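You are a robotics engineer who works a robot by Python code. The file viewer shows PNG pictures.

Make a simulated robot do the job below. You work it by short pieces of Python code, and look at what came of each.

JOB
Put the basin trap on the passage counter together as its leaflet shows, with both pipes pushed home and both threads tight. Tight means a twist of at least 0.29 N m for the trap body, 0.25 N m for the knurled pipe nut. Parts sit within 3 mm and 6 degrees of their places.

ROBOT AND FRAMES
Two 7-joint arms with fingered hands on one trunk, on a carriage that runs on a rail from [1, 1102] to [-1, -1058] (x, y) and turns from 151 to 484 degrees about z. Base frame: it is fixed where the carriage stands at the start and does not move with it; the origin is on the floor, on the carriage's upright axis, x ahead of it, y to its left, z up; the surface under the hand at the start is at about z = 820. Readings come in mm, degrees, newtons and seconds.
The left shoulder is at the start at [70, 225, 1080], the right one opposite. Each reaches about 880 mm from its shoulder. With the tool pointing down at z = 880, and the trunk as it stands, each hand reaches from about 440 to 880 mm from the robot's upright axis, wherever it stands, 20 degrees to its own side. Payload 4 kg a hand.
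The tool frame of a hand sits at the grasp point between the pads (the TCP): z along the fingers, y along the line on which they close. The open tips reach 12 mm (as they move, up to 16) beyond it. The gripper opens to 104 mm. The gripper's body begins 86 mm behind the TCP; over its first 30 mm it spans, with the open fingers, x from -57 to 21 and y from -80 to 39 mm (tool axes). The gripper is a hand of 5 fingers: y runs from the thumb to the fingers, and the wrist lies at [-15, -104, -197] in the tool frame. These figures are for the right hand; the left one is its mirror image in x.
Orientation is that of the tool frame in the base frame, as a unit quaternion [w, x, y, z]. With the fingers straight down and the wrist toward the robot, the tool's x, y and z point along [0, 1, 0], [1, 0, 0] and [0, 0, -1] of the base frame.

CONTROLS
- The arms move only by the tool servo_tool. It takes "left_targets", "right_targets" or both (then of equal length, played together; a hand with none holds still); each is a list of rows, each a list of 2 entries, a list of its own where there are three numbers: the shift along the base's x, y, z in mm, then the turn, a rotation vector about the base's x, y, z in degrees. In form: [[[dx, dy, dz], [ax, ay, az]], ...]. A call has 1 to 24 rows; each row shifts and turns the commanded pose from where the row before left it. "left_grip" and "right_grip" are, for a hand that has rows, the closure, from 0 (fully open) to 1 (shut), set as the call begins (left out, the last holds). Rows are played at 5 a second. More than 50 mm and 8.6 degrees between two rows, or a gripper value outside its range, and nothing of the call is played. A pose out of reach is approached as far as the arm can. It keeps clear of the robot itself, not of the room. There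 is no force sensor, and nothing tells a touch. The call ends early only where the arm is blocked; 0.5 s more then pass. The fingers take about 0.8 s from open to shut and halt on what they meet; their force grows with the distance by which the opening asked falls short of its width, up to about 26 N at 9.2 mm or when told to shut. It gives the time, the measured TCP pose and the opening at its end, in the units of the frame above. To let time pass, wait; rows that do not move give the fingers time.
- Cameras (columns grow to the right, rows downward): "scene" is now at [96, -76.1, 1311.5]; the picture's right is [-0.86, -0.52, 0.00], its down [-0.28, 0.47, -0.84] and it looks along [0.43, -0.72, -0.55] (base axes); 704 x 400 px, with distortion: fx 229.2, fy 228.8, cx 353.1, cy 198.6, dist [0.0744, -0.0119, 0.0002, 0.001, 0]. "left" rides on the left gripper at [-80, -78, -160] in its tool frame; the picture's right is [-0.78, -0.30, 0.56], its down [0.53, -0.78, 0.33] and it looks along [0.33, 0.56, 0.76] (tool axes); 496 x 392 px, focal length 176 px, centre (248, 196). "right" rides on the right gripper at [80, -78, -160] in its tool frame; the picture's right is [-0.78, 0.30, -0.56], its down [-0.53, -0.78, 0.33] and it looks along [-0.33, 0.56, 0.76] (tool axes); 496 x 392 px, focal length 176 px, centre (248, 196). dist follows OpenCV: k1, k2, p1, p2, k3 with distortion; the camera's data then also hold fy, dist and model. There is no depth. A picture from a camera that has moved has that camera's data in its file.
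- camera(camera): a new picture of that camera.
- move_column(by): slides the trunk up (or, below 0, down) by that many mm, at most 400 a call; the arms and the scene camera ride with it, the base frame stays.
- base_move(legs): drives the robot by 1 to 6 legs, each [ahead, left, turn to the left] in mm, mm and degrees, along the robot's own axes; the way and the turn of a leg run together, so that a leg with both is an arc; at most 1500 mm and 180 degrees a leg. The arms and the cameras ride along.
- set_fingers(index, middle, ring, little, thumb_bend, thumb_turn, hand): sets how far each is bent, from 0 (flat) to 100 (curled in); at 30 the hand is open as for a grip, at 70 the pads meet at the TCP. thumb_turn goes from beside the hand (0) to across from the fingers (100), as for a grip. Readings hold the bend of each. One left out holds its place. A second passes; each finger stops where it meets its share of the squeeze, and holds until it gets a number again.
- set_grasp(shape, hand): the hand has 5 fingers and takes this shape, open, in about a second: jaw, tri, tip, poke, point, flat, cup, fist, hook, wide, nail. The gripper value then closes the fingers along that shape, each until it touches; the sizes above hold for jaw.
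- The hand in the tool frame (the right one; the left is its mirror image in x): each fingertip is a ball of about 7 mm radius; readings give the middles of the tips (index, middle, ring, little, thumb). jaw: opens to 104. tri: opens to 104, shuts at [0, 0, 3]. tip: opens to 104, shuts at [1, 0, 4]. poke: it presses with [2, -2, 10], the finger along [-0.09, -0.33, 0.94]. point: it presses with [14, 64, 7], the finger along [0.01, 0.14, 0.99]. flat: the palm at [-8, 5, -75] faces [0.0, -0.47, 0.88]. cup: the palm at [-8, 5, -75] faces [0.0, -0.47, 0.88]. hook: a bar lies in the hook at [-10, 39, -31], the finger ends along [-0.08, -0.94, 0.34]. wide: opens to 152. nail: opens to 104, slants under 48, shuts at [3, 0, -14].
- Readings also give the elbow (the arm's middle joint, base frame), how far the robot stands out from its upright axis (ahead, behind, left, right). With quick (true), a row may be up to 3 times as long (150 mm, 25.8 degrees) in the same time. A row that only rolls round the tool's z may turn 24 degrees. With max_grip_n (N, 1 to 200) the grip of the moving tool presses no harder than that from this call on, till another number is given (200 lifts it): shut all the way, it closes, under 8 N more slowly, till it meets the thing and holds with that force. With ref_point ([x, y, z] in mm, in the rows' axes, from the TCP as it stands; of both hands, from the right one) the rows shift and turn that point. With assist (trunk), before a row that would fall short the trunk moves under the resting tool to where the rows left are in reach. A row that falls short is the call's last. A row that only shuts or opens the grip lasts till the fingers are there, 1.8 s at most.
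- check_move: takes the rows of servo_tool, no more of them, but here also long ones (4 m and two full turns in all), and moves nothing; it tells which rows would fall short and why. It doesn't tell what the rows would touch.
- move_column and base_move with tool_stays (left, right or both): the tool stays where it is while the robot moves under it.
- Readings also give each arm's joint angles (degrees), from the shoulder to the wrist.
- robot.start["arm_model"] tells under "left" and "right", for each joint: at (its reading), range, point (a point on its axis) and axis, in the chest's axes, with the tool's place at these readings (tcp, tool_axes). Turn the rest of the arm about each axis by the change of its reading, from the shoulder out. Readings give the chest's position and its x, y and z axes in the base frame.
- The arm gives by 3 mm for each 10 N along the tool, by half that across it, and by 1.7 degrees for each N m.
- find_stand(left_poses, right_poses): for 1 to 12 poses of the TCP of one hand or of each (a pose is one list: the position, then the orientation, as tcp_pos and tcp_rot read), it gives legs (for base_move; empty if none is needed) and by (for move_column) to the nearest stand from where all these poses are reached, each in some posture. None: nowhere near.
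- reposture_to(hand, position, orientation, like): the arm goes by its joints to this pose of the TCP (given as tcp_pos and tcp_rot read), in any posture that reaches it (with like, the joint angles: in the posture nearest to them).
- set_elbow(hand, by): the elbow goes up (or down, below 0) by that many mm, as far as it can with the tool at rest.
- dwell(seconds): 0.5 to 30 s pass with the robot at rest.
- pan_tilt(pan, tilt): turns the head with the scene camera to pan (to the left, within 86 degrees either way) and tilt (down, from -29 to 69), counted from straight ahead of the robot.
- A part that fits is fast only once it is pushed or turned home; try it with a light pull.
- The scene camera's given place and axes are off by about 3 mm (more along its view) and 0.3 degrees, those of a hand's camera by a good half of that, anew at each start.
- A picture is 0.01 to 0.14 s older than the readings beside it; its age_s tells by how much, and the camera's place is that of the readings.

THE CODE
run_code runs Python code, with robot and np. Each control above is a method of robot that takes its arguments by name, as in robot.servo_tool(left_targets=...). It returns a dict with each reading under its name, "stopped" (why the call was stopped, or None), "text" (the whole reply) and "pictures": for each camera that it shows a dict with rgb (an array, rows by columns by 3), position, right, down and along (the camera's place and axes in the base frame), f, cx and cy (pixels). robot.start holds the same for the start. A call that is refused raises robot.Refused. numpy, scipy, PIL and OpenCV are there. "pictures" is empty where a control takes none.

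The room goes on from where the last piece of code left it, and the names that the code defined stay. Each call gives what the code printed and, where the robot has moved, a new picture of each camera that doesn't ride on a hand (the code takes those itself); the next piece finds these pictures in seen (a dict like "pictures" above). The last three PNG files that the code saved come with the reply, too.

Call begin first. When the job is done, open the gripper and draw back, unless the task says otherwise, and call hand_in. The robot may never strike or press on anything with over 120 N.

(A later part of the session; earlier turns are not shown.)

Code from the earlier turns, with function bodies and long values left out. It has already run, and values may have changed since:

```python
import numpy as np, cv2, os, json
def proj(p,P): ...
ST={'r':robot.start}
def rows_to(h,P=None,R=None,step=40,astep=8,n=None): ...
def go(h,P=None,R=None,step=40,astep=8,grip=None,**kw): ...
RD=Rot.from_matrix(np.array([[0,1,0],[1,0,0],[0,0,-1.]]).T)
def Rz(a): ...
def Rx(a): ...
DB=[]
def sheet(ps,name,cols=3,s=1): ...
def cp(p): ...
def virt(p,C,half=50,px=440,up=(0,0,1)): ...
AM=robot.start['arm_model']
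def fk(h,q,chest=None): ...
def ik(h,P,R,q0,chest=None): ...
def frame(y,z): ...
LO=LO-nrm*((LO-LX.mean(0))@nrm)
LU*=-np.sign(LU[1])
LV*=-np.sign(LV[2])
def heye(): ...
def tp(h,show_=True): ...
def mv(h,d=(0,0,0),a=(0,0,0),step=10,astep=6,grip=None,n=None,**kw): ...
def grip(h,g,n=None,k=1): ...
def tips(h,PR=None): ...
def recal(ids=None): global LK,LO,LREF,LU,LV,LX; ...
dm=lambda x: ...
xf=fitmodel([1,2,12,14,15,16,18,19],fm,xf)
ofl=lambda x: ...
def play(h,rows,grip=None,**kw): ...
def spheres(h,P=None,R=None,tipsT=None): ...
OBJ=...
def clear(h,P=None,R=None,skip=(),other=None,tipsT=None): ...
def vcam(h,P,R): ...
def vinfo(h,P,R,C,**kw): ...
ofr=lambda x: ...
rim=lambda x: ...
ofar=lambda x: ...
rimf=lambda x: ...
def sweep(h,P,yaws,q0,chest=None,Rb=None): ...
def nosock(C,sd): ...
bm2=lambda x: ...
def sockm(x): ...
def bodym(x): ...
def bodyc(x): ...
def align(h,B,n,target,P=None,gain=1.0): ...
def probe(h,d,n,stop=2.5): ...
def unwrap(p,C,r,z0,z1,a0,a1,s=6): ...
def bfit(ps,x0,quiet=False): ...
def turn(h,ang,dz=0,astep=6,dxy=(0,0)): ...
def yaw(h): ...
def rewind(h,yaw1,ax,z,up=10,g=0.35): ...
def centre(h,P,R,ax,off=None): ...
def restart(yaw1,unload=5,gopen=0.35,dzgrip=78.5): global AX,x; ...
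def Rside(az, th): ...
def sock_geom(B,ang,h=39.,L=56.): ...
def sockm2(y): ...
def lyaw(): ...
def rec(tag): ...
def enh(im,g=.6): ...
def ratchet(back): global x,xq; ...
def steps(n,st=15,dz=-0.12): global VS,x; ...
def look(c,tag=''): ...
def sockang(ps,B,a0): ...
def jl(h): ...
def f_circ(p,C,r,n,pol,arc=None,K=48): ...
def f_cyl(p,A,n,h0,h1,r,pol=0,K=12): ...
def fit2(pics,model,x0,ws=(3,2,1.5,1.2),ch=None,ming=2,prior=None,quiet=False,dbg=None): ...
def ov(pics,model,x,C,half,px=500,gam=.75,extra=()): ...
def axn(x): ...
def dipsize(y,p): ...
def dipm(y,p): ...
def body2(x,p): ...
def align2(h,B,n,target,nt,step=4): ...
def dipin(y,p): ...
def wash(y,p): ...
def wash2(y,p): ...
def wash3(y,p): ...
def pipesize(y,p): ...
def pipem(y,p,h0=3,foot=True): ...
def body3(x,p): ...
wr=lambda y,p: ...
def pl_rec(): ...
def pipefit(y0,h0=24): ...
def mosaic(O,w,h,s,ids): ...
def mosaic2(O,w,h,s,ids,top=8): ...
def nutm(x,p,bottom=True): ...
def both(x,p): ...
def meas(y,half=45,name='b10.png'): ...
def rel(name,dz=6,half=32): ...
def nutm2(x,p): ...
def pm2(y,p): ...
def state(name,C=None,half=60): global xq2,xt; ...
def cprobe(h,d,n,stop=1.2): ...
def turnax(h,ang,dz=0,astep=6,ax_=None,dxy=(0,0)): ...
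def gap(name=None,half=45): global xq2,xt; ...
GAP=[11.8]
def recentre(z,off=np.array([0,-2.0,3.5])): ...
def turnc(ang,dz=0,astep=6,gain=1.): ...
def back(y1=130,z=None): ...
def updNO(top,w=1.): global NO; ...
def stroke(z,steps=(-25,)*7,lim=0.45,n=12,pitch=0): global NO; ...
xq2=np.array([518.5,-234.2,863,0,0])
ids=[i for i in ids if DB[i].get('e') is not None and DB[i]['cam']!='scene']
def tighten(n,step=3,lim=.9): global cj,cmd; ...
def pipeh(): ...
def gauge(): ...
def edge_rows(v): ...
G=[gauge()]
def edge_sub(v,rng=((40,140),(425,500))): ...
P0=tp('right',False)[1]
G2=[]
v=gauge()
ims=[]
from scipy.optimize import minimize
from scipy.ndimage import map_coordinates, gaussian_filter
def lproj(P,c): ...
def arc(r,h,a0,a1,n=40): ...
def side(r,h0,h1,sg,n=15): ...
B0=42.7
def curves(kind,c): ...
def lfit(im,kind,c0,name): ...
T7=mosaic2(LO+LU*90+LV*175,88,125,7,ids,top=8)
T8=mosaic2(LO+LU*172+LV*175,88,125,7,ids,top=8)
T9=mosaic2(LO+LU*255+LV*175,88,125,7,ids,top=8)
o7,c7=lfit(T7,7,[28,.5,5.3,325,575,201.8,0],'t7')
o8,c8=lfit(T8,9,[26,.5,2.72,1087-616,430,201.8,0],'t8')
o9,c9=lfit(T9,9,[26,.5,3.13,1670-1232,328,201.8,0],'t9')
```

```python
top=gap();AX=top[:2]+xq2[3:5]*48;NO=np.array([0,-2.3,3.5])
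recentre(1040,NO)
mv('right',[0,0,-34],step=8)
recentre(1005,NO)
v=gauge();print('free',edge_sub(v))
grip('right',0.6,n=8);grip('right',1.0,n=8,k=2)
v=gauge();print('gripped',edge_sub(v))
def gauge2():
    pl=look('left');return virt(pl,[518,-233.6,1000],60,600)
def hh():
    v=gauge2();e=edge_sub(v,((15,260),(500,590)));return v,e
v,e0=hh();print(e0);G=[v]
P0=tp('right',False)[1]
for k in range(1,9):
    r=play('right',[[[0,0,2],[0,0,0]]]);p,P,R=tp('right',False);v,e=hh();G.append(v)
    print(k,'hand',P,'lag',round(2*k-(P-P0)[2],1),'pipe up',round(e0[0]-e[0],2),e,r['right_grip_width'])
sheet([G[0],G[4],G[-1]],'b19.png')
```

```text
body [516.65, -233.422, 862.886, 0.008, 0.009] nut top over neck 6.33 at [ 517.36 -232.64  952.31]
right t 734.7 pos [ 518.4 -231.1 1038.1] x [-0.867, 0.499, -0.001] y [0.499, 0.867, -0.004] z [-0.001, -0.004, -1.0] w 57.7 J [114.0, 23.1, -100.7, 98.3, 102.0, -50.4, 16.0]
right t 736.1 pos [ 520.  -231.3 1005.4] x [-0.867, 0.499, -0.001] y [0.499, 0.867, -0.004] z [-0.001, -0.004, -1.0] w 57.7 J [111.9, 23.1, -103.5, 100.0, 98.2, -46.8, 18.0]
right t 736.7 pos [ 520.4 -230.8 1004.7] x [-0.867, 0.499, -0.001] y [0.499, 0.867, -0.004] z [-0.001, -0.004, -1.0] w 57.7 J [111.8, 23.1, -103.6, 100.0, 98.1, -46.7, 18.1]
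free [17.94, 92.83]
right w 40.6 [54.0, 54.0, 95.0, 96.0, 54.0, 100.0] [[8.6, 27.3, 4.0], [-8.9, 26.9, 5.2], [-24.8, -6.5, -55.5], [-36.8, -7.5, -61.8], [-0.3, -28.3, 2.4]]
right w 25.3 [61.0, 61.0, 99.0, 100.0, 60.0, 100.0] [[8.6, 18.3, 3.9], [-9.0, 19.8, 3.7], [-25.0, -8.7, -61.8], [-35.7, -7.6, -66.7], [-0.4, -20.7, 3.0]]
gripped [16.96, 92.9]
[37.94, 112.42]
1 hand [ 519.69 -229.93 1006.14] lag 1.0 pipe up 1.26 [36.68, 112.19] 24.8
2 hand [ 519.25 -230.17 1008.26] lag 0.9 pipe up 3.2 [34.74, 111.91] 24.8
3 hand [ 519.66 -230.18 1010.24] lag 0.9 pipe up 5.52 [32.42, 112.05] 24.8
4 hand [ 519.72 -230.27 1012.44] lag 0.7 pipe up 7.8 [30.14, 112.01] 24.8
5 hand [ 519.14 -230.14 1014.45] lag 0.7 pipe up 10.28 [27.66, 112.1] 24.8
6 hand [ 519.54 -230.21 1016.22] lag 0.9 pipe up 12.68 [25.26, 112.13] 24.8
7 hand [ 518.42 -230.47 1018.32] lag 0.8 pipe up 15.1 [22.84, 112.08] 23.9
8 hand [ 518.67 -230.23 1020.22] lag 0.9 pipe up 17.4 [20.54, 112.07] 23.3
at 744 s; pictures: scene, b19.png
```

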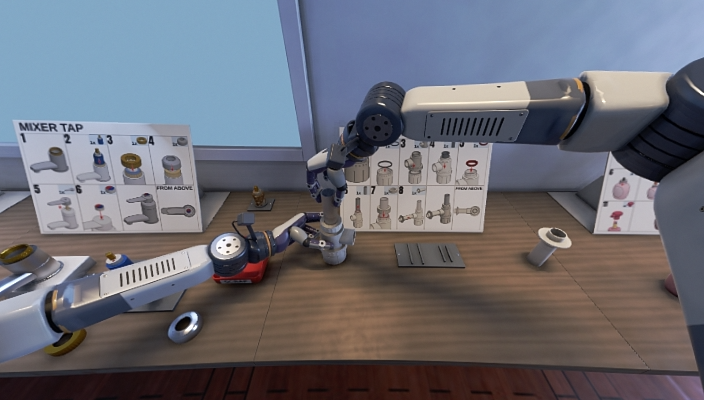

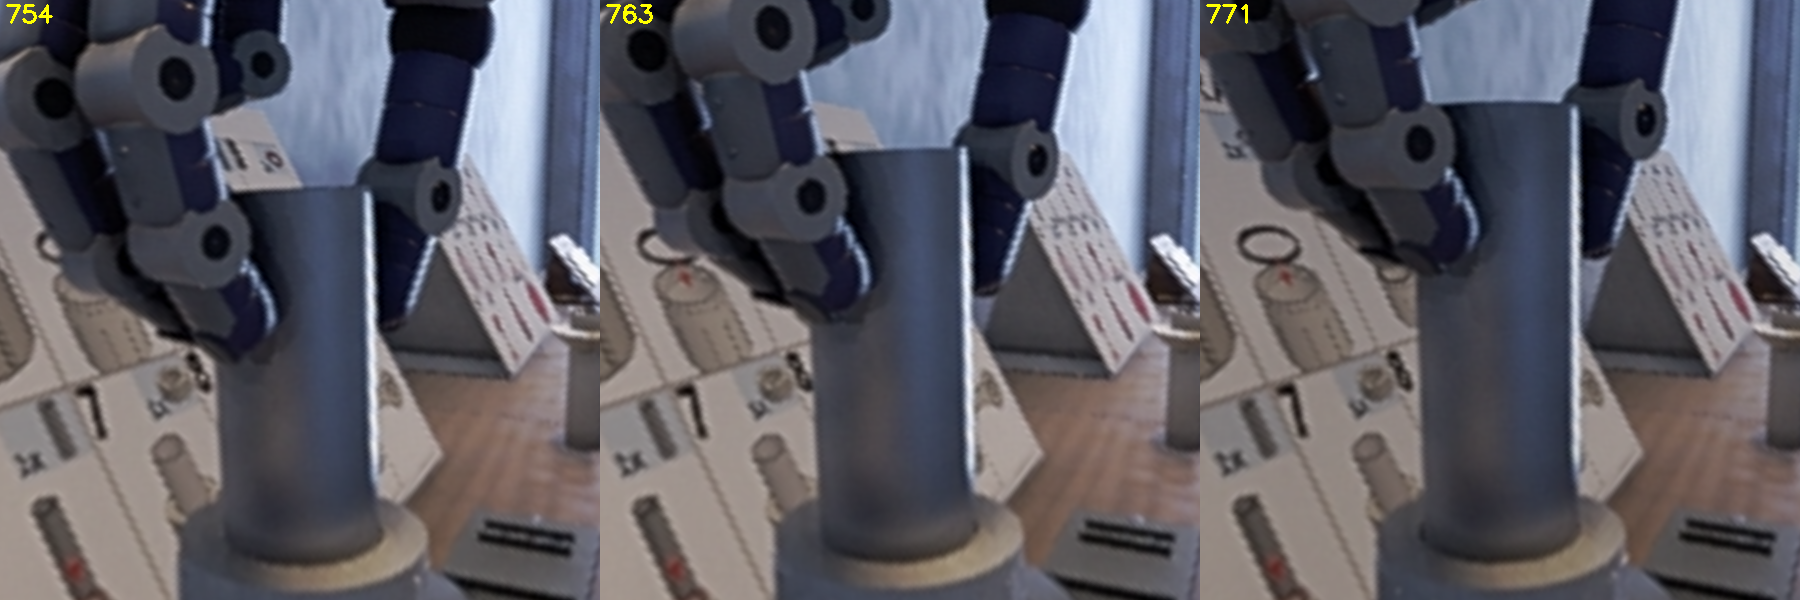

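```python
def pipe_now(up):
    top=gap()
    p,P_,R_=tp('right',False);ps=look('scene');pl=look('left')
    y0=np.r_[top-axn(xq2)*(GAP[0]+13.2-up),xq2[3:]]
    def m(y,p):
        B=np.array(y[:3]);n=axn(y)
        F=[f_cyl(p,B,n,28-up,(80 if p['cam']=='left' else 55),15.85,K=20)]
        if p['cam']=='right': F+=[f_circ(p,B+n*89.3,13.8,n,1)]
        if p['cam']=='left': F+=[f_circ(p,B+n*89.3,15.85,n,0,(.5,1))]
        return F
    y=fit2([p,ps,pl],m,y0,ws=(3,2,1.5,1.2),prior=[1,1,5,.05,.05],quiet=True)
    print('pipe foot',y.round(3),'axis at foot',(xq2[:3]+axn(xq2)*(y[2]-xq2[2]))[:2],'top over nut',round(y[2]+89.3-top[2],2));return y,(p,ps,pl),m,top
y,pp,m_,top=pipe_now(16)
sheet(ov(pp,m_,y,top+[0,0,40],60,px=560),'b18.png')
```

```text
body [516.407, -233.934, 863.091, 0.015, 0.014] nut top over neck 6.34 at [ 517.74 -232.72  952.51]
pipe foot [ 518.36 -234.66  948.35   -0.01    0.06] axis at foot [ 517.67 -232.78] top over nut 85.14
at 744 s; pictures: b18.png
```

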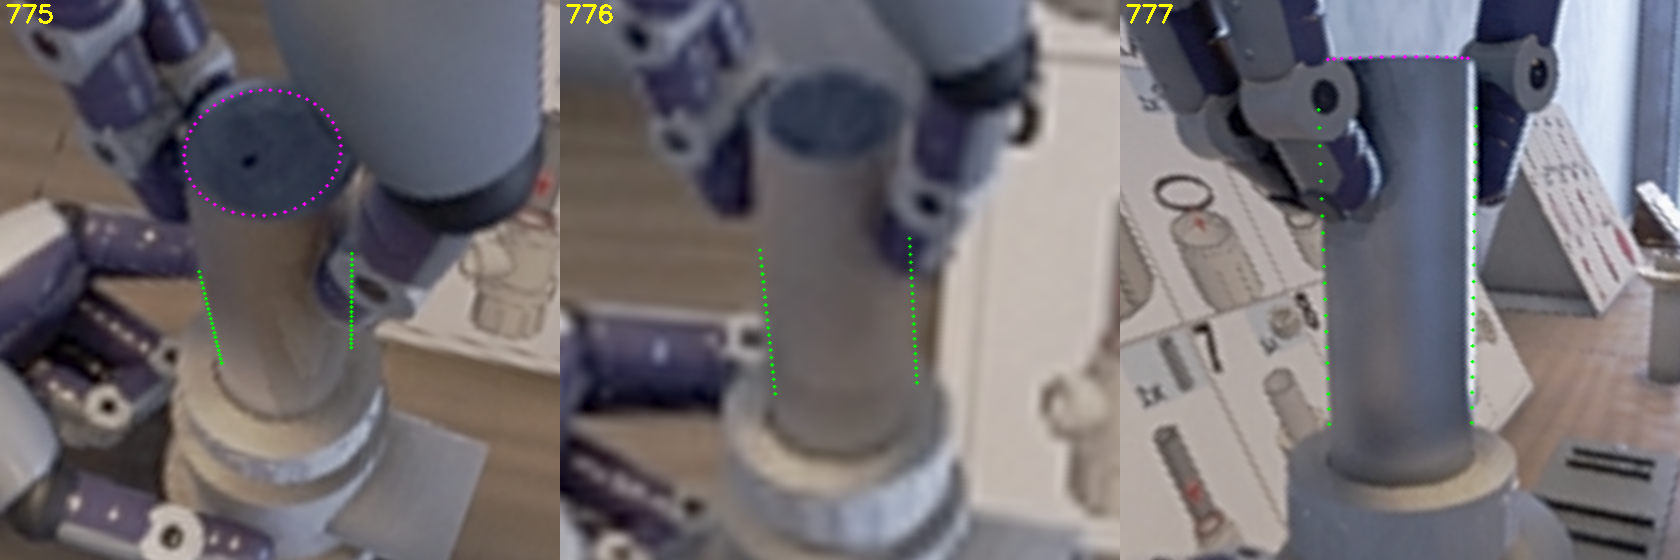

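```python
align2('right',y[:3],axn(y),np.array([517.5,-233.3,y[2]]),np.array([0.008,0.003,1.]))
y,pp,m_,top=pipe_now(16)
v,e0=hh();G=[v]
P0=tp('right',False)[1]
for k in range(1,11):
    r=play('right',[[[0,0,-2],[0,0,0]]]);p,P,R=tp('right',False);v,e=hh();G.append(v)
    lag=2*k-(P0-P)[2]
    print(k,'hand',P,'lag',round(lag,1),'pipe down',round(e[0]-e0[0],2),e,r['right_grip_width'])
    if lag>2.5: break
y,pp,m_,top=pipe_now(0)
sheet(ov(pp,m_,y,top+[0,0,40],60,px=560),'b18.png')
```

```text
right t 745.0 pos [ 520.  -233.1 1020.4] x [-0.865, 0.5, 0.044] y [0.501, 0.865, 0.034] z [-0.021, 0.051, -0.998] w 23.3 J [110.9, 25.1, -100.9, 99.4, 101.0, -46.9, 15.7]
body [516.811, -233.598, 863.053, 0.004, 0.013] nut top over neck 6.19 at [ 517.13 -232.47  952.33]
pipe foot [ 518.05 -233.07  948.4     0.02    0.01] axis at foot [ 517.12 -232.52] top over nut 85.38
1 hand [ 519.67 -232.72 1018.44] lag -0.3 pipe down 2.44 [22.19, 112.11] 23.3
2 hand [ 519.76 -232.88 1017.42] lag 0.7 pipe down 3.67 [23.42, 112.16] 23.6
3 hand [ 519.47 -232.84 1015.31] lag 0.6 pipe down 6.03 [25.78, 112.14] 23.6
4 hand [ 519.37 -233.11 1013.61] lag 0.9 pipe down 8.37 [28.12, 112.06] 23.6
5 hand [ 518.96 -232.59 1010.82] lag 0.1 pipe down 11.29 [31.04, 112.2] 23.6
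6 hand [ 520.06 -233.15 1008.64] lag -0.1 pipe down 13.81 [33.56, 112.08] 23.6
7 hand [ 520.12 -232.52 1006.58] lag -0.2 pipe down 16.37 [36.12, 112.16] 23.6
8 hand [ 519.86 -232.93 1004.72] lag -0.0 pipe down 17.85 [37.6, 111.99] 24.3
9 hand [ 519.88 -232.61 1004.06] lag 1.3 pipe down 18.53 [38.28, 111.86] 24.5
10 hand [ 518.94 -232.39 1003.49] lag 2.8 pipe down 18.97 [38.72, 111.88] 24.8
body [516.586, -233.471, 862.608, 0.005, 0.0] nut top over neck 6.27 at [ 517.   -233.46  951.98]
pipe foot [ 518.9  -235.26  932.53   -0.02    0.03] axis at foot [ 516.91 -233.46] top over nut 69.86
at 751 s; pictures: scene, b18.png
```

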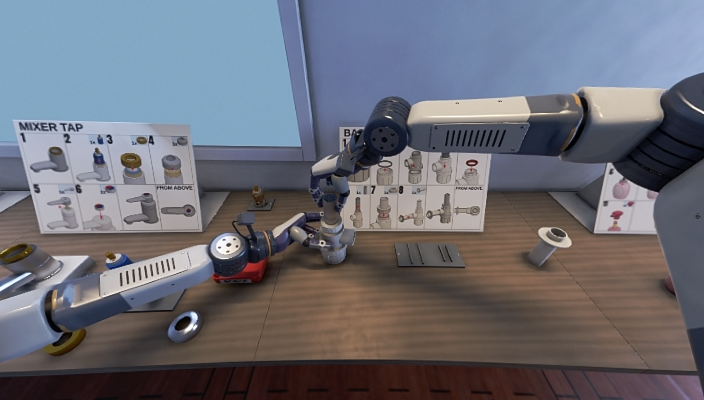

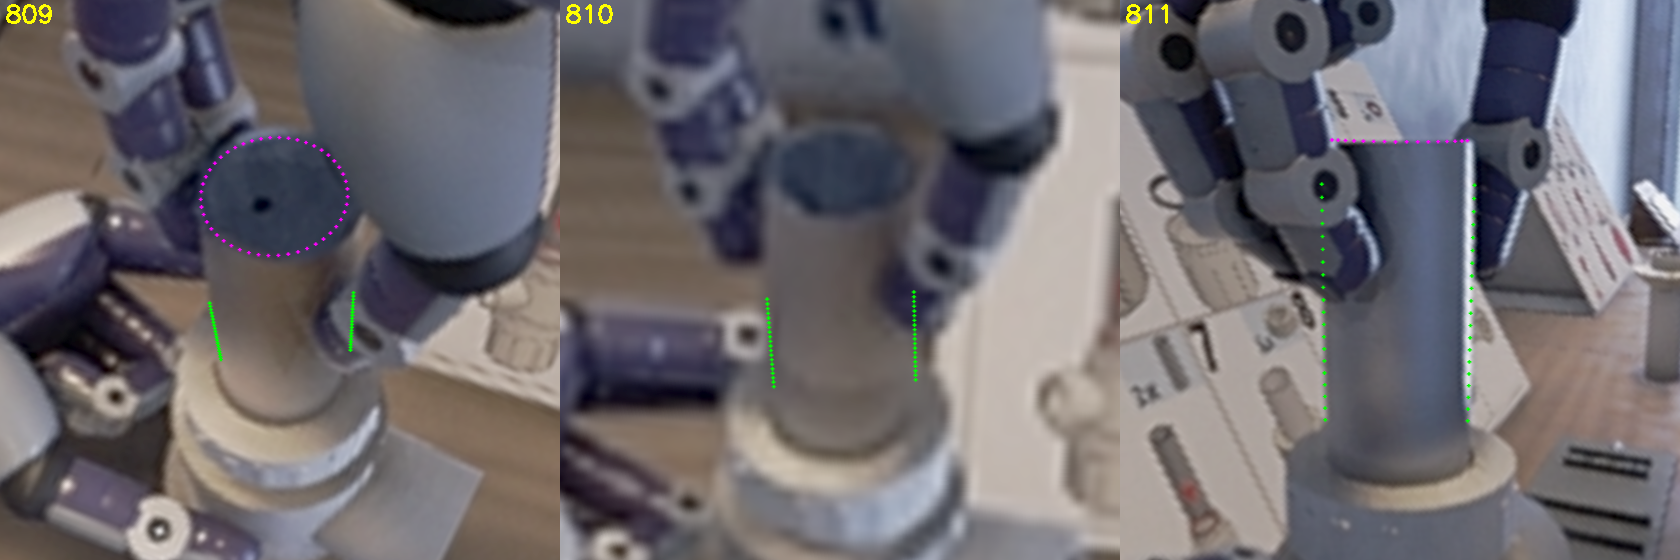

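```python
mv('right',[0,0,2],n=1)
grip('right',0.45,n=12)
print(edge_sub(gauge()))
mv('right',[0,0,55],step=8)
# earlier views of the rail plate
C=np.array([512,-490,838.]);L=[]
for i in range(0,345):
    try:
        p=cp(i)
    except Exception: continue
    if (C-p['position'])@p['along']<50: continue
    uv=proj(p,[C,C+[1,0,0],C+[0,1,0]]);H_,W_=p['rgb'].shape[:2]
    if not(30<uv[0,0]<W_-30 and 30<uv[0,1]<H_-30): continue
    L.append((round(float(np.linalg.svd(uv[1:]-uv[0])[1][0]),2),i,p['cam']))
L=sorted(L)[::-1][:12];print(L)
sheet([virt(i,C,105,470) for _,i,_ in L],'b20.png',cols=4)
```

```text
right t 751.6 pos [ 519.9 -232.7 1002.9] x [-0.865, 0.5, 0.044] y [0.501, 0.865, 0.032] z [-0.022, 0.049, -0.999] w 24.8 J [110.4, 25.0, -102.9, 100.2, 99.6, -44.7, 16.6]
right w 57.1 [48.0, 48.0, 95.0, 97.0, 48.0, 100.0] [[9.4, 35.8, 4.2], [-8.3, 35.4, 4.3], [-25.4, -6.8, -55.8], [-35.8, -9.2, -62.6], [0.0, -36.2, 3.1]]
[18.1, 92.64]
right t 755.0 pos [ 520.4 -232.2 1056.9] x [-0.864, 0.501, 0.044] y [0.503, 0.864, 0.034] z [-0.021, 0.051, -0.998] w 57.1 J [113.9, 24.8, -98.9, 97.3, 105.5, -50.2, 13.7]
[(1.17, 41, 'left'), (1.17, 37, 'left'), (1.12, 7, 'left'), (0.97, 17, 'right'), (0.9, 51, 'right'), (0.88, 325, 'right'), (0.86, 322, 'right'), (0.85, 344, 'right'), (0.85, 63, 'right'), (0.85, 43, 'left'), (0.83, 18, 'right'), (0.83, 16, 'right')]
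at 755 s; pictures: scene, b20.png
```

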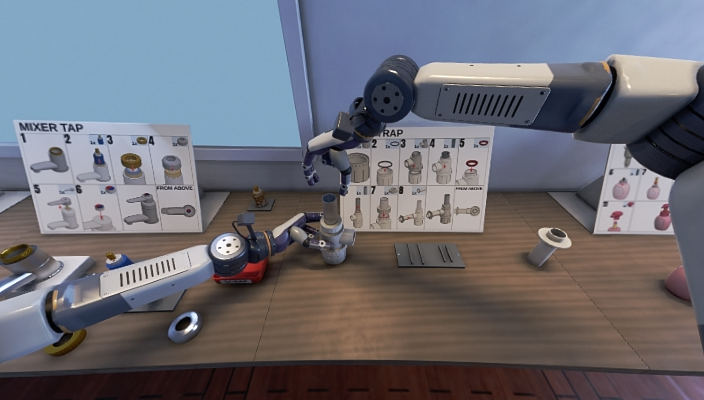

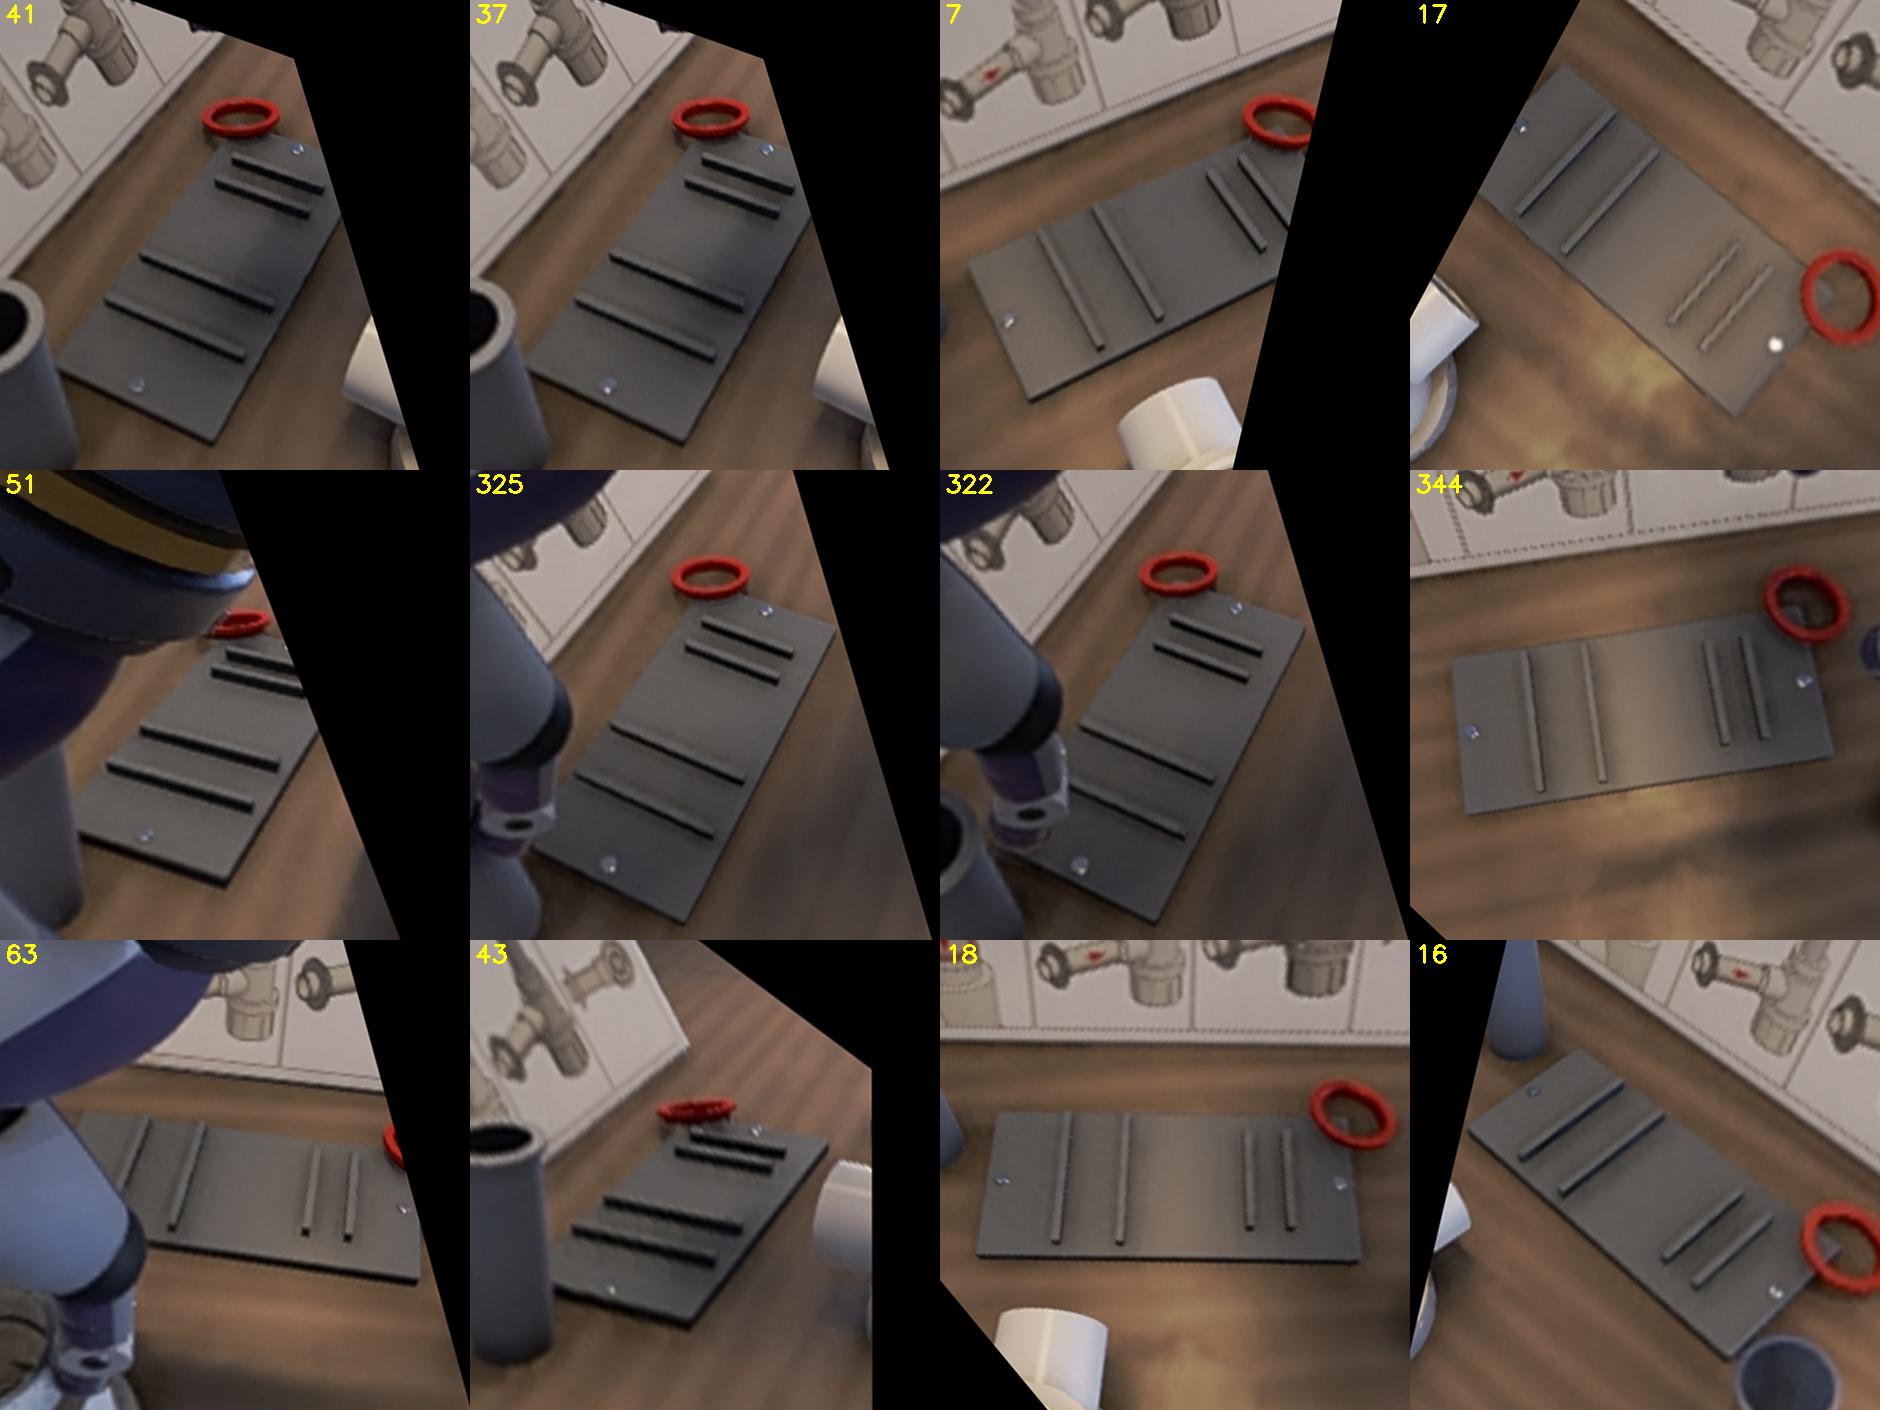

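```python
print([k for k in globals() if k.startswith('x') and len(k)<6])
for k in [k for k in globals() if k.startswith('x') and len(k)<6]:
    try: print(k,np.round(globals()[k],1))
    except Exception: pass
sheet([DB[i] for i in (43,41,16,18,322,344)],'b20.png',cols=3,s=1.3)
```

```text
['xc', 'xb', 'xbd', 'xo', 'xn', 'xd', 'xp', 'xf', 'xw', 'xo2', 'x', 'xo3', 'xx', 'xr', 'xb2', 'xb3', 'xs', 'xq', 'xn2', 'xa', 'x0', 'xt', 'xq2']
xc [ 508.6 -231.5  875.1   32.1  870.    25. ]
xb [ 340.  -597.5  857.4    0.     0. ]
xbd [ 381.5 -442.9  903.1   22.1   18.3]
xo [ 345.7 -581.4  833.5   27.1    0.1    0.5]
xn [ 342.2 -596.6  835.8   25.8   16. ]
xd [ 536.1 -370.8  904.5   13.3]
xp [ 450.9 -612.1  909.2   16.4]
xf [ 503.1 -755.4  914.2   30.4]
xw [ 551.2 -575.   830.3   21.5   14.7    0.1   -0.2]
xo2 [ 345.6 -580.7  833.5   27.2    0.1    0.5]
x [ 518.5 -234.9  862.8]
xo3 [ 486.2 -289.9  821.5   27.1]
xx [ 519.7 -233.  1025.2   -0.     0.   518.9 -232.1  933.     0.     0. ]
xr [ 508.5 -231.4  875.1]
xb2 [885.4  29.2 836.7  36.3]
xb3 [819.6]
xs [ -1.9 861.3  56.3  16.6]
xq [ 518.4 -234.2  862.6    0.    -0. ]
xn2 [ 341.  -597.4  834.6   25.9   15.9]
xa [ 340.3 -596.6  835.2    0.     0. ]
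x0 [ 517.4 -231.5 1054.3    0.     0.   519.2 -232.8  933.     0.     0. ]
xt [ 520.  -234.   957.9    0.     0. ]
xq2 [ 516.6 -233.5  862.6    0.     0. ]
at 755 s; pictures: b20.png
```

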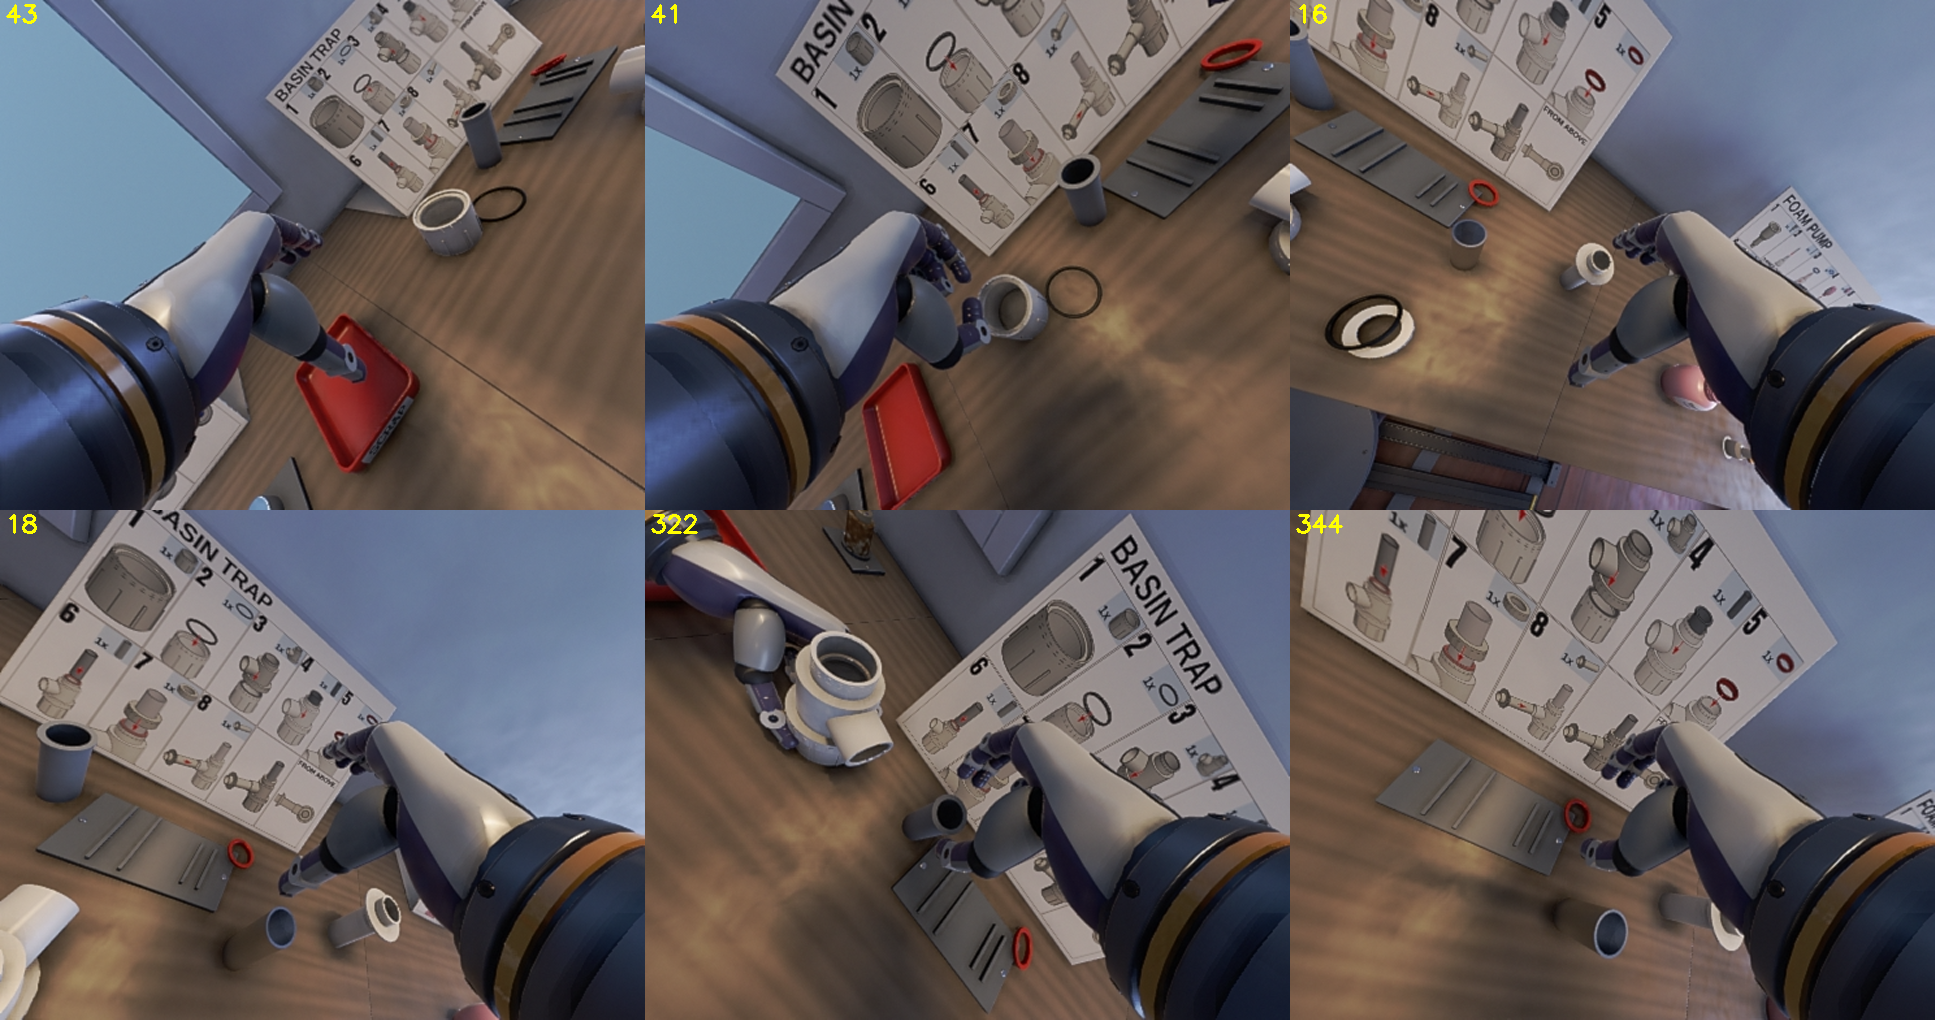

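```python
OBJ.pop('nut',None);OBJ['trap']=(517,-233.5,37,1022)
q0=np.array(ST['r']['right_joint angles']);print(q0,AM['right']['range'],ST['r']['chest position'])
for yw in (0,30,60,90):
    q,e=ik('right',np.array([503,-755,925.]),Rz(yw)*RD,q0);print('pick',yw,q.round(0),round(e,1),clear('right',np.array([503,-755,925.]),Rz(yw)*RD,skip=('outlet',)))
def Rout(az,roll):
    # tool z level toward azimuth az, index up, rolled so that the wrist rises
    return Rz(az-90)*frame([np.cos(np.radians(roll)),0,-np.sin(np.radians(roll))],[0,1,0])
for roll in (10,20,30,45,60,90):
  for yy in (-400,-360):
    P=np.array([503,yy,902.]);R=Rout(85,roll)
    q,e=ik('right',P,R,np.array([60,50,-70,110,140,0,0.]));pts=fk('right',q)[2]
    print('ins',roll,yy,q.round(0),round(e,1),clear('right',P,R,skip=('outlet',)),'elbow',pts[3].round(0),'wrist',pts[5].round(0))
```

```text
[113.9  24.8 -98.9  97.3 105.5 -50.2  13.7] [[-66.0, 170.0], [-23.0, 147.0], [-147.0, 147.0], [2.0, 144.0], [-164.0, 164.0], [-115.0, 115.0], [-172.0, 172.0]] [-1.0, -287.0, 1123.3]
pick 0 [ 106.   90. -106.  108.   77.  -55.   23.] 0.0 {'table': 93, 'leaflet': 109, 'bottle': 162, 'trap': 386}
pick 30 [ 106.   88. -107.   97.  106.  -55.  -26.] 0.0 {'table': 93, 'leaflet': 101, 'bottle': 163, 'trap': 438}
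pick 60 [ 101.   81. -103.   83.  125.  -70.  -65.] 0.0 {'table': 93, 'leaflet': 96, 'bottle': 143, 'trap': 418}
pick 90 [ 94.  71. -97.  69. 129. -90. -93.] 0.0 {'table': 93, 'leaflet': 110, 'bottle': 140, 'trap': 415}
ins 10 -400 [ 19.  59. -46. 115. 149.  -4.   2.] 0.0 {'table': 16, 'leaflet': 45, 'trap': 121, 'hand': 143} elbow [ 143. -797.  953.] wrist [ 381. -587.  905.]
ins 10 -360 [ 28.  57. -57. 116. 143.   3.   8.] 0.0 {'table': 16, 'leaflet': 45, 'trap': 82, 'hand': 103} elbow [ 173. -787.  951.] wrist [ 381. -547.  905.]
ins 20 -400 [ 36.  65. -64. 117. 153.  -0.  13.] 0.0 {'table': 9, 'leaflet': 48, 'trap': 121, 'hand': 143} elbow [ 168. -813.  999.] wrist [ 383. -587.  924.]
ins 20 -360 [ 44.  61. -74. 118. 153.   7.  14.] 0.0 {'table': 9, 'leaflet': 48, 'trap': 81, 'hand': 104} elbow [ 200. -800.  997.] wrist [ 383. -547.  924.]
ins 30 -400 [ 57.  68. -86. 118. 161.   1.  20.] 0.0 {'table': 3, 'leaflet': 52, 'trap': 120, 'hand': 144} elbow [ 192. -820. 1045.] wrist [ 388. -588.  941.]
ins 30 -360 [ 63.  62. -93. 119. 161.   9.  21.] 0.0 {'table': 3, 'leaflet': 52, 'trap': 80, 'hand': 104} elbow [ 224. -804. 1042.] wrist [ 388. -548.  941.]
ins 45 -400 [  87.   66. -117.  118.  161.   -1.   41.] 0.0 {'table': -1, 'leaflet': 52, 'trap': 119, 'hand': 145} elbow [ 223. -815. 1106.] wrist [ 402. -589.  965.]
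ins 45 -360 [  88.   60. -119.  119.  161.    6.   44.] 0.0 {'table': -1, 'leaflet': 52, 'trap': 79, 'hand': 106} elbow [ 256. -796. 1109.] wrist [ 402. -549.  965.]
ins 60 -400 [ 102.   61. -132.  116.  161.   -9.   60.] 0.0 {'table': 0, 'leaflet': 57, 'trap': 118, 'hand': 147} elbow [ 244. -803. 1148.] wrist [ 421. -591.  985.]
ins 60 -360 [ 102.   55. -131.  117.  161.   -2.   63.] 0.0 {'table': 0, 'leaflet': 57, 'trap': 78, 'hand': 108} elbow [ 275. -782. 1153.] wrist [ 421. -551.  985.]
ins 90 -400 [  94.   60. -116.  107.  142.  -36.  104.] 0.0 {'table': 12, 'leaflet': 71, 'trap': 118, 'hand': 150} elbow [ 254. -798. 1128.] wrist [ 471. -595. 1006.]
ins 90 -360 [ 106.   50. -133.  108.  161.  -26.   92.] 0.0 {'table': 12, 'leaflet': 71, 'trap': 78, 'hand': 113} elbow [ 294. -763. 1174.] wrist [ 471. -555. 1006.]
at 755 s; pictures: none, as the robot has not moved
```

```python
go('right',[480,-420,1060],Rz(65)*RD,step=30)
rows=rows_to('right',[503,-755,985],Rz(65)*RD,n=1)+[[[0,0,-60],[0,0,0]]]
print(robot.check_move(right_targets=rows)['text'][:300])
go('right',[503,-755,985],Rz(65)*RD,step=30,grip=0.45)
p,P_,R_=tp('right');ps=look('scene');pl=look('left')
def outm(x,p,stub=15.,foot=True):
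    C=np.array(x[:3]);n=axn(x)
    F=[f_cyl(p,C,n,-88,-25,15.9)]
    if p['cam']!='left': F+=[f_circ(p,C,30.35,n,-1,(-.6,1)),f_circ(p,C+n*x[5],x[6],n,1)]
    return F
xo4=fit2([p,ps,pl],outm,np.r_[xf[:3],0,0,15.5,13.8],prior=[3,3,.7,.005,.005,2,1])
sheet(ov([p,ps,pl],outm,xo4,xo4[:3]-[0,0,30],70,px=560),'b18.png')
```

```text
right t 756.9 pos [ 478.1 -420.8 1059. ] x [-0.906, 0.424, 0.002] y [0.424, 0.906, 0.002] z [-0.002, 0.002, -1.0] w 57.2 J [113.5, 55.1, -95.1, 112.4, 112.8, -61.1, -8.1]
every row is in reach
right fingertips at the last pose, as now bent (base frame): [[511.0, -719.0, 922.0], [526.0, -727.0, 922.0], [523.0, -772.0, 982.0], [533.0, -778.0, 988.0], [489.0, -788.0, 923.0]]
right t 759.9 pos [ 504.4 -753.7  985.3] x [-0.905, 0.425, 0.003] y [0.425, 0.905, 0.003] z [-0.001, 0.004, -1.0] w 57.2 J [102.8, 78.3, -96.0, 79.3, 124.8, -80.6, -64.8]
 cam-tool [ 504.5  -753.53  986.42] read [ 504.4 -753.7  985.3] drot [-0.11  0.    0.12]
fit [503.201, -755.429, 914.091, 0.003, -0.001, 15.134, 13.803] n 225 med 0.18 inl 0.84
at 760 s; pictures: scene, b18.png
```

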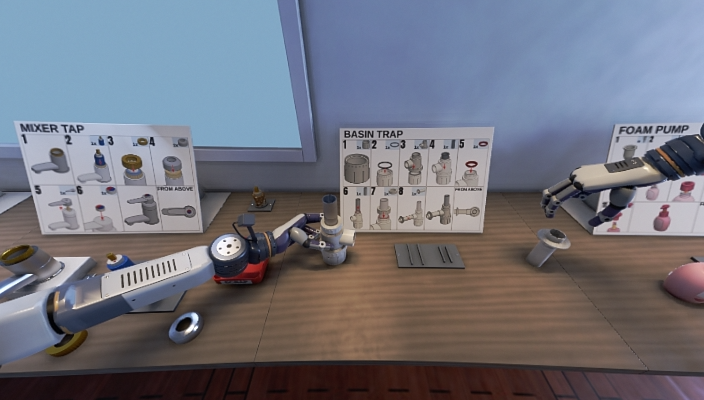

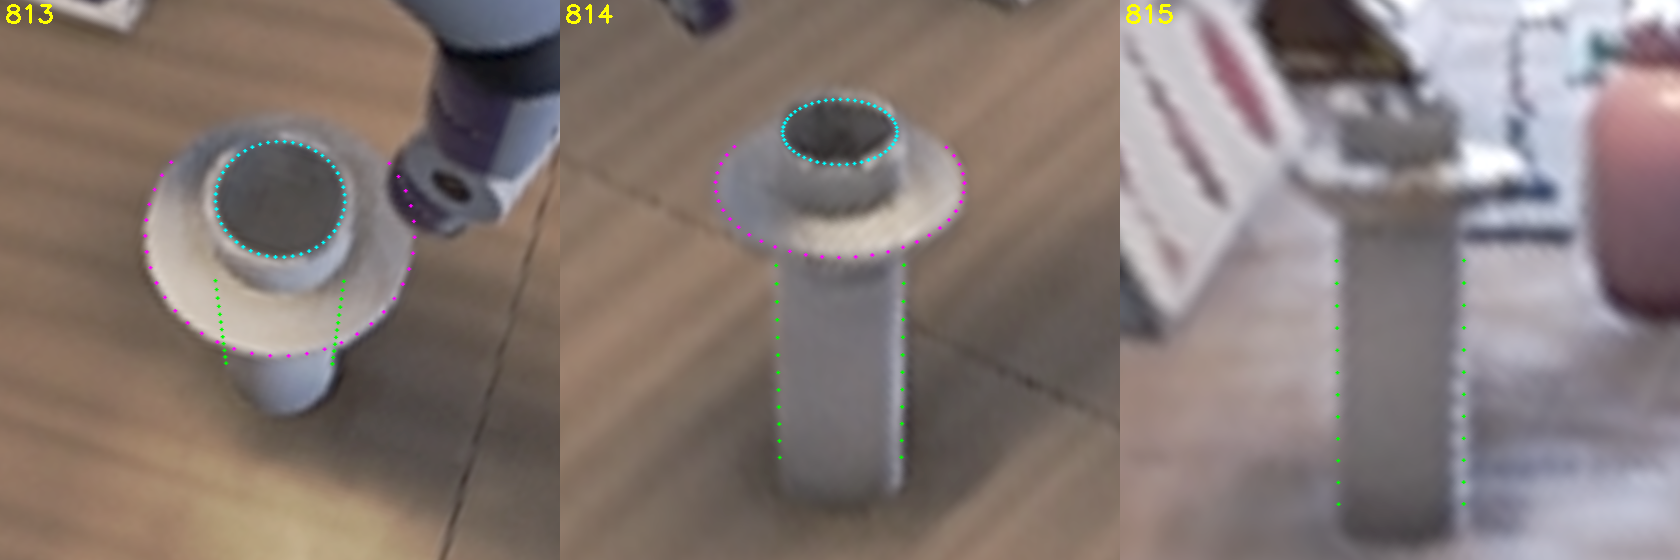

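```python
AX=xo4[:2].copy();NO=np.array([0,-2.0,3.5])
recentre(945,NO)
recentre(935,NO)
recentre(927.0,NO)
p,P_,R_=tp('right');print(R_.inv().apply(xo4[:3]-P_),tips('right',(P_,R_))[[0,1,4]])
if abs(P_[2]-926.8)>.7: recentre(926.8,NO)
grip('right',0.62,n=6);grip('right',1.0,n=6,k=2);grip('right',1.0,n=16,k=2)
pa,Pa,Ra=tp('right');ps=look('scene');pl=look('left')
xo5=fit2([pa,ps,pl],outm,xo4,prior=[2,2,.7,.03,.03,.1,.1])
print('in tool',Ra.inv().apply(xo5[:3]-Pa),Ra.inv().apply(axn(xo5)))
sheet(ov([pa,ps,pl],outm,xo5,xo5[:3]-[0,0,20],70,px=560),'b18.png')
```

```text
right t 763.1 pos [ 503.8 -756.4  943.9] x [-0.905, 0.425, 0.002] y [0.425, 0.905, 0.002] z [-0.002, 0.002, -1.0] w 57.2 J [97.7, 78.9, -96.9, 80.0, 125.4, -75.5, -68.1]
right t 764.2 pos [ 503.9 -752.9  934.3] x [-0.905, 0.425, 0.002] y [0.425, 0.905, 0.002] z [-0.002, 0.002, -1.0] w 57.2 J [96.6, 79.0, -97.1, 80.4, 125.5, -74.3, -68.7]
right t 765.3 pos [ 503.9 -753.7  926.4] x [-0.905, 0.425, 0.002] y [0.425, 0.905, 0.002] z [-0.002, 0.002, -1.0] w 57.2 J [95.6, 79.0, -97.3, 80.2, 125.7, -73.4, -69.4]
 cam-tool [ 504.7  -753.38  927.09] read [ 503.9 -753.7  926.4] drot [-0.07 -0.02  0.09]
[ 0.47 -2.49 13.  ] [[ 511.36 -716.97  922.93]
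 [ 527.99 -723.43  922.7 ]
 [ 489.35 -786.17  923.97]]
right w 38.4 [57.0, 55.0, 98.0, 99.0, 55.0, 100.0] [[8.5, 23.8, 3.6], [-9.0, 25.7, 3.9], [-25.0, -6.6, -59.9], [-35.9, -7.0, -65.4], [0.0, -25.7, 2.8]]
right w 34.2 [60.0, 55.0, 100.0, 100.0, 56.0, 100.0] [[8.7, 19.4, 2.8], [-8.8, 26.9, 5.0], [-24.5, -4.0, -64.8], [-36.5, -6.2, -70.3], [0.6, -25.1, 3.2]]
right w 31.3 [63.0, 54.0, 100.0, 100.0, 57.0, 100.0] [[8.1, 17.5, 3.2], [-9.8, 26.5, 5.0], [-24.5, -4.0, -64.8], [-37.3, -5.0, -69.7], [2.0, -23.4, 2.6]]
 cam-tool [ 504.47 -753.11  927.3 ] read [ 503.7 -753.4  926.7] drot [-0.04 -0.02  0.12]
fit [502.52, -755.7, 914.386, 0.009, 0.017, 15.158, 13.835] n 195 med 0.17 inl 0.79
in tool [ 0.65 -3.19 12.92] [ 0.    0.02 -1.  ]
at 769 s; pictures: scene, b18.png
```

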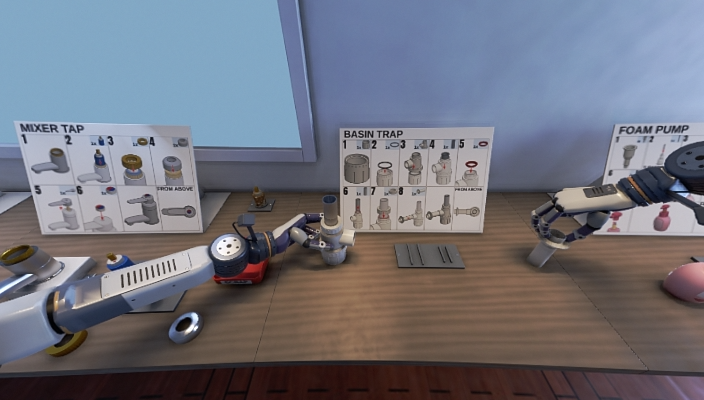

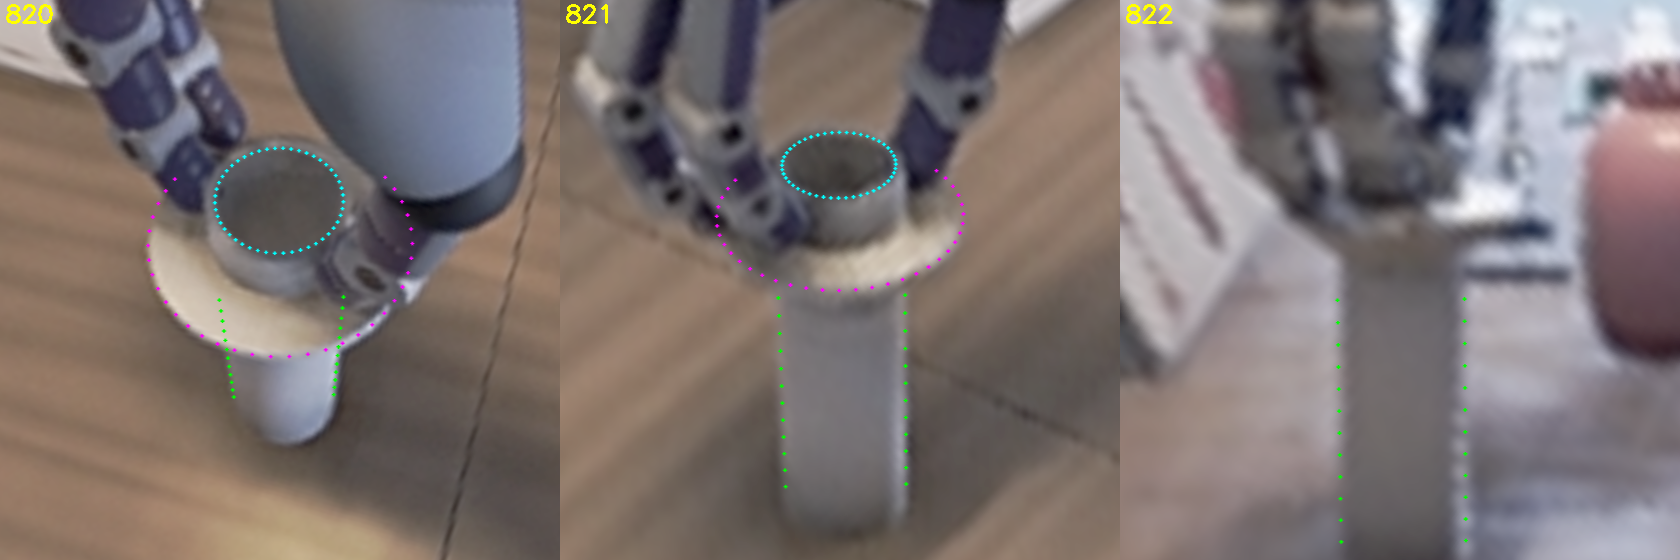

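```python
grip('right',0.5,n=6)
mv('right',[0,0,1.6],n=1)
p,P_,R_=tp('right');ps=look('scene');pl=look('left')
xo5=fit2([p,ps,pl],outm,xo4,prior=[2,2,.7,.03,.03,.1,.1])
print('in tool',R_.inv().apply(xo5[:3]-P_))
grip('right',0.62,n=8);grip('right',1.0,n=8,k=2)
pa,Pa,Ra=tp('right');ps=look('scene');pl=look('left')
xo5=fit2([pa,ps,pl],outm,xo4,prior=[2,2,.7,.03,.03,.1,.1])
print('in tool',Ra.inv().apply(xo5[:3]-Pa),Ra.inv().apply(axn(xo5)))
sheet([virt(q,xo5[:3]+[0,0,8],42,600) for q in (pa,ps)],'b18.png',cols=2)
```

```text
right w 52.0 [50.0, 50.0, 95.0, 97.0, 50.0, 100.0] [[9.2, 33.1, 3.7], [-9.2, 33.4, 3.5], [-25.4, -6.3, -55.9], [-35.7, -9.1, -63.3], [-0.3, -35.1, 2.9]]
right t 770.3 pos [ 503.8 -754.1  928. ] x [-0.905, 0.425, 0.002] y [0.425, 0.905, 0.002] z [-0.002, 0.002, -1.0] w 52.0 J [95.7, 79.0, -97.2, 80.3, 125.7, -73.5, -69.3]
 cam-tool [ 504.46 -753.3   927.83] read [ 503.8 -754.1  928. ] drot [-0.08  0.01  0.1 ]
fit [502.081, -757.017, 914.287, 0.002, -0.0, 15.135, 13.821] n 207 med 0.187 inl 0.82
in tool [ 0.55 -4.37 13.54]
right w 40.2 [55.0, 55.0, 95.0, 96.0, 54.0, 100.0] [[8.8, 26.3, 4.2], [-8.7, 25.6, 3.6], [-25.1, -6.9, -54.6], [-36.0, -8.1, -61.3], [-0.1, -26.7, 3.1]]
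right w 25.0 [61.0, 61.0, 99.0, 100.0, 59.0, 100.0] [[9.4, 18.9, 4.2], [-9.3, 17.8, 3.9], [-24.4, -7.0, -62.7], [-35.8, -8.0, -66.9], [0.3, -21.0, 2.4]]
 cam-tool [ 504.54 -753.22  928.15] read [ 503.9 -754.1  928.2] drot [-0.06 -0.01  0.1 ]
fit [503.139, -753.931, 914.845, 0.002, 0.021, 15.146, 13.707] n 192 med 0.17 inl 0.78
in tool [ 0.95 -1.25 13.31] [ 0.01  0.02 -1.  ]
at 773 s; pictures: scene, b18.png
```

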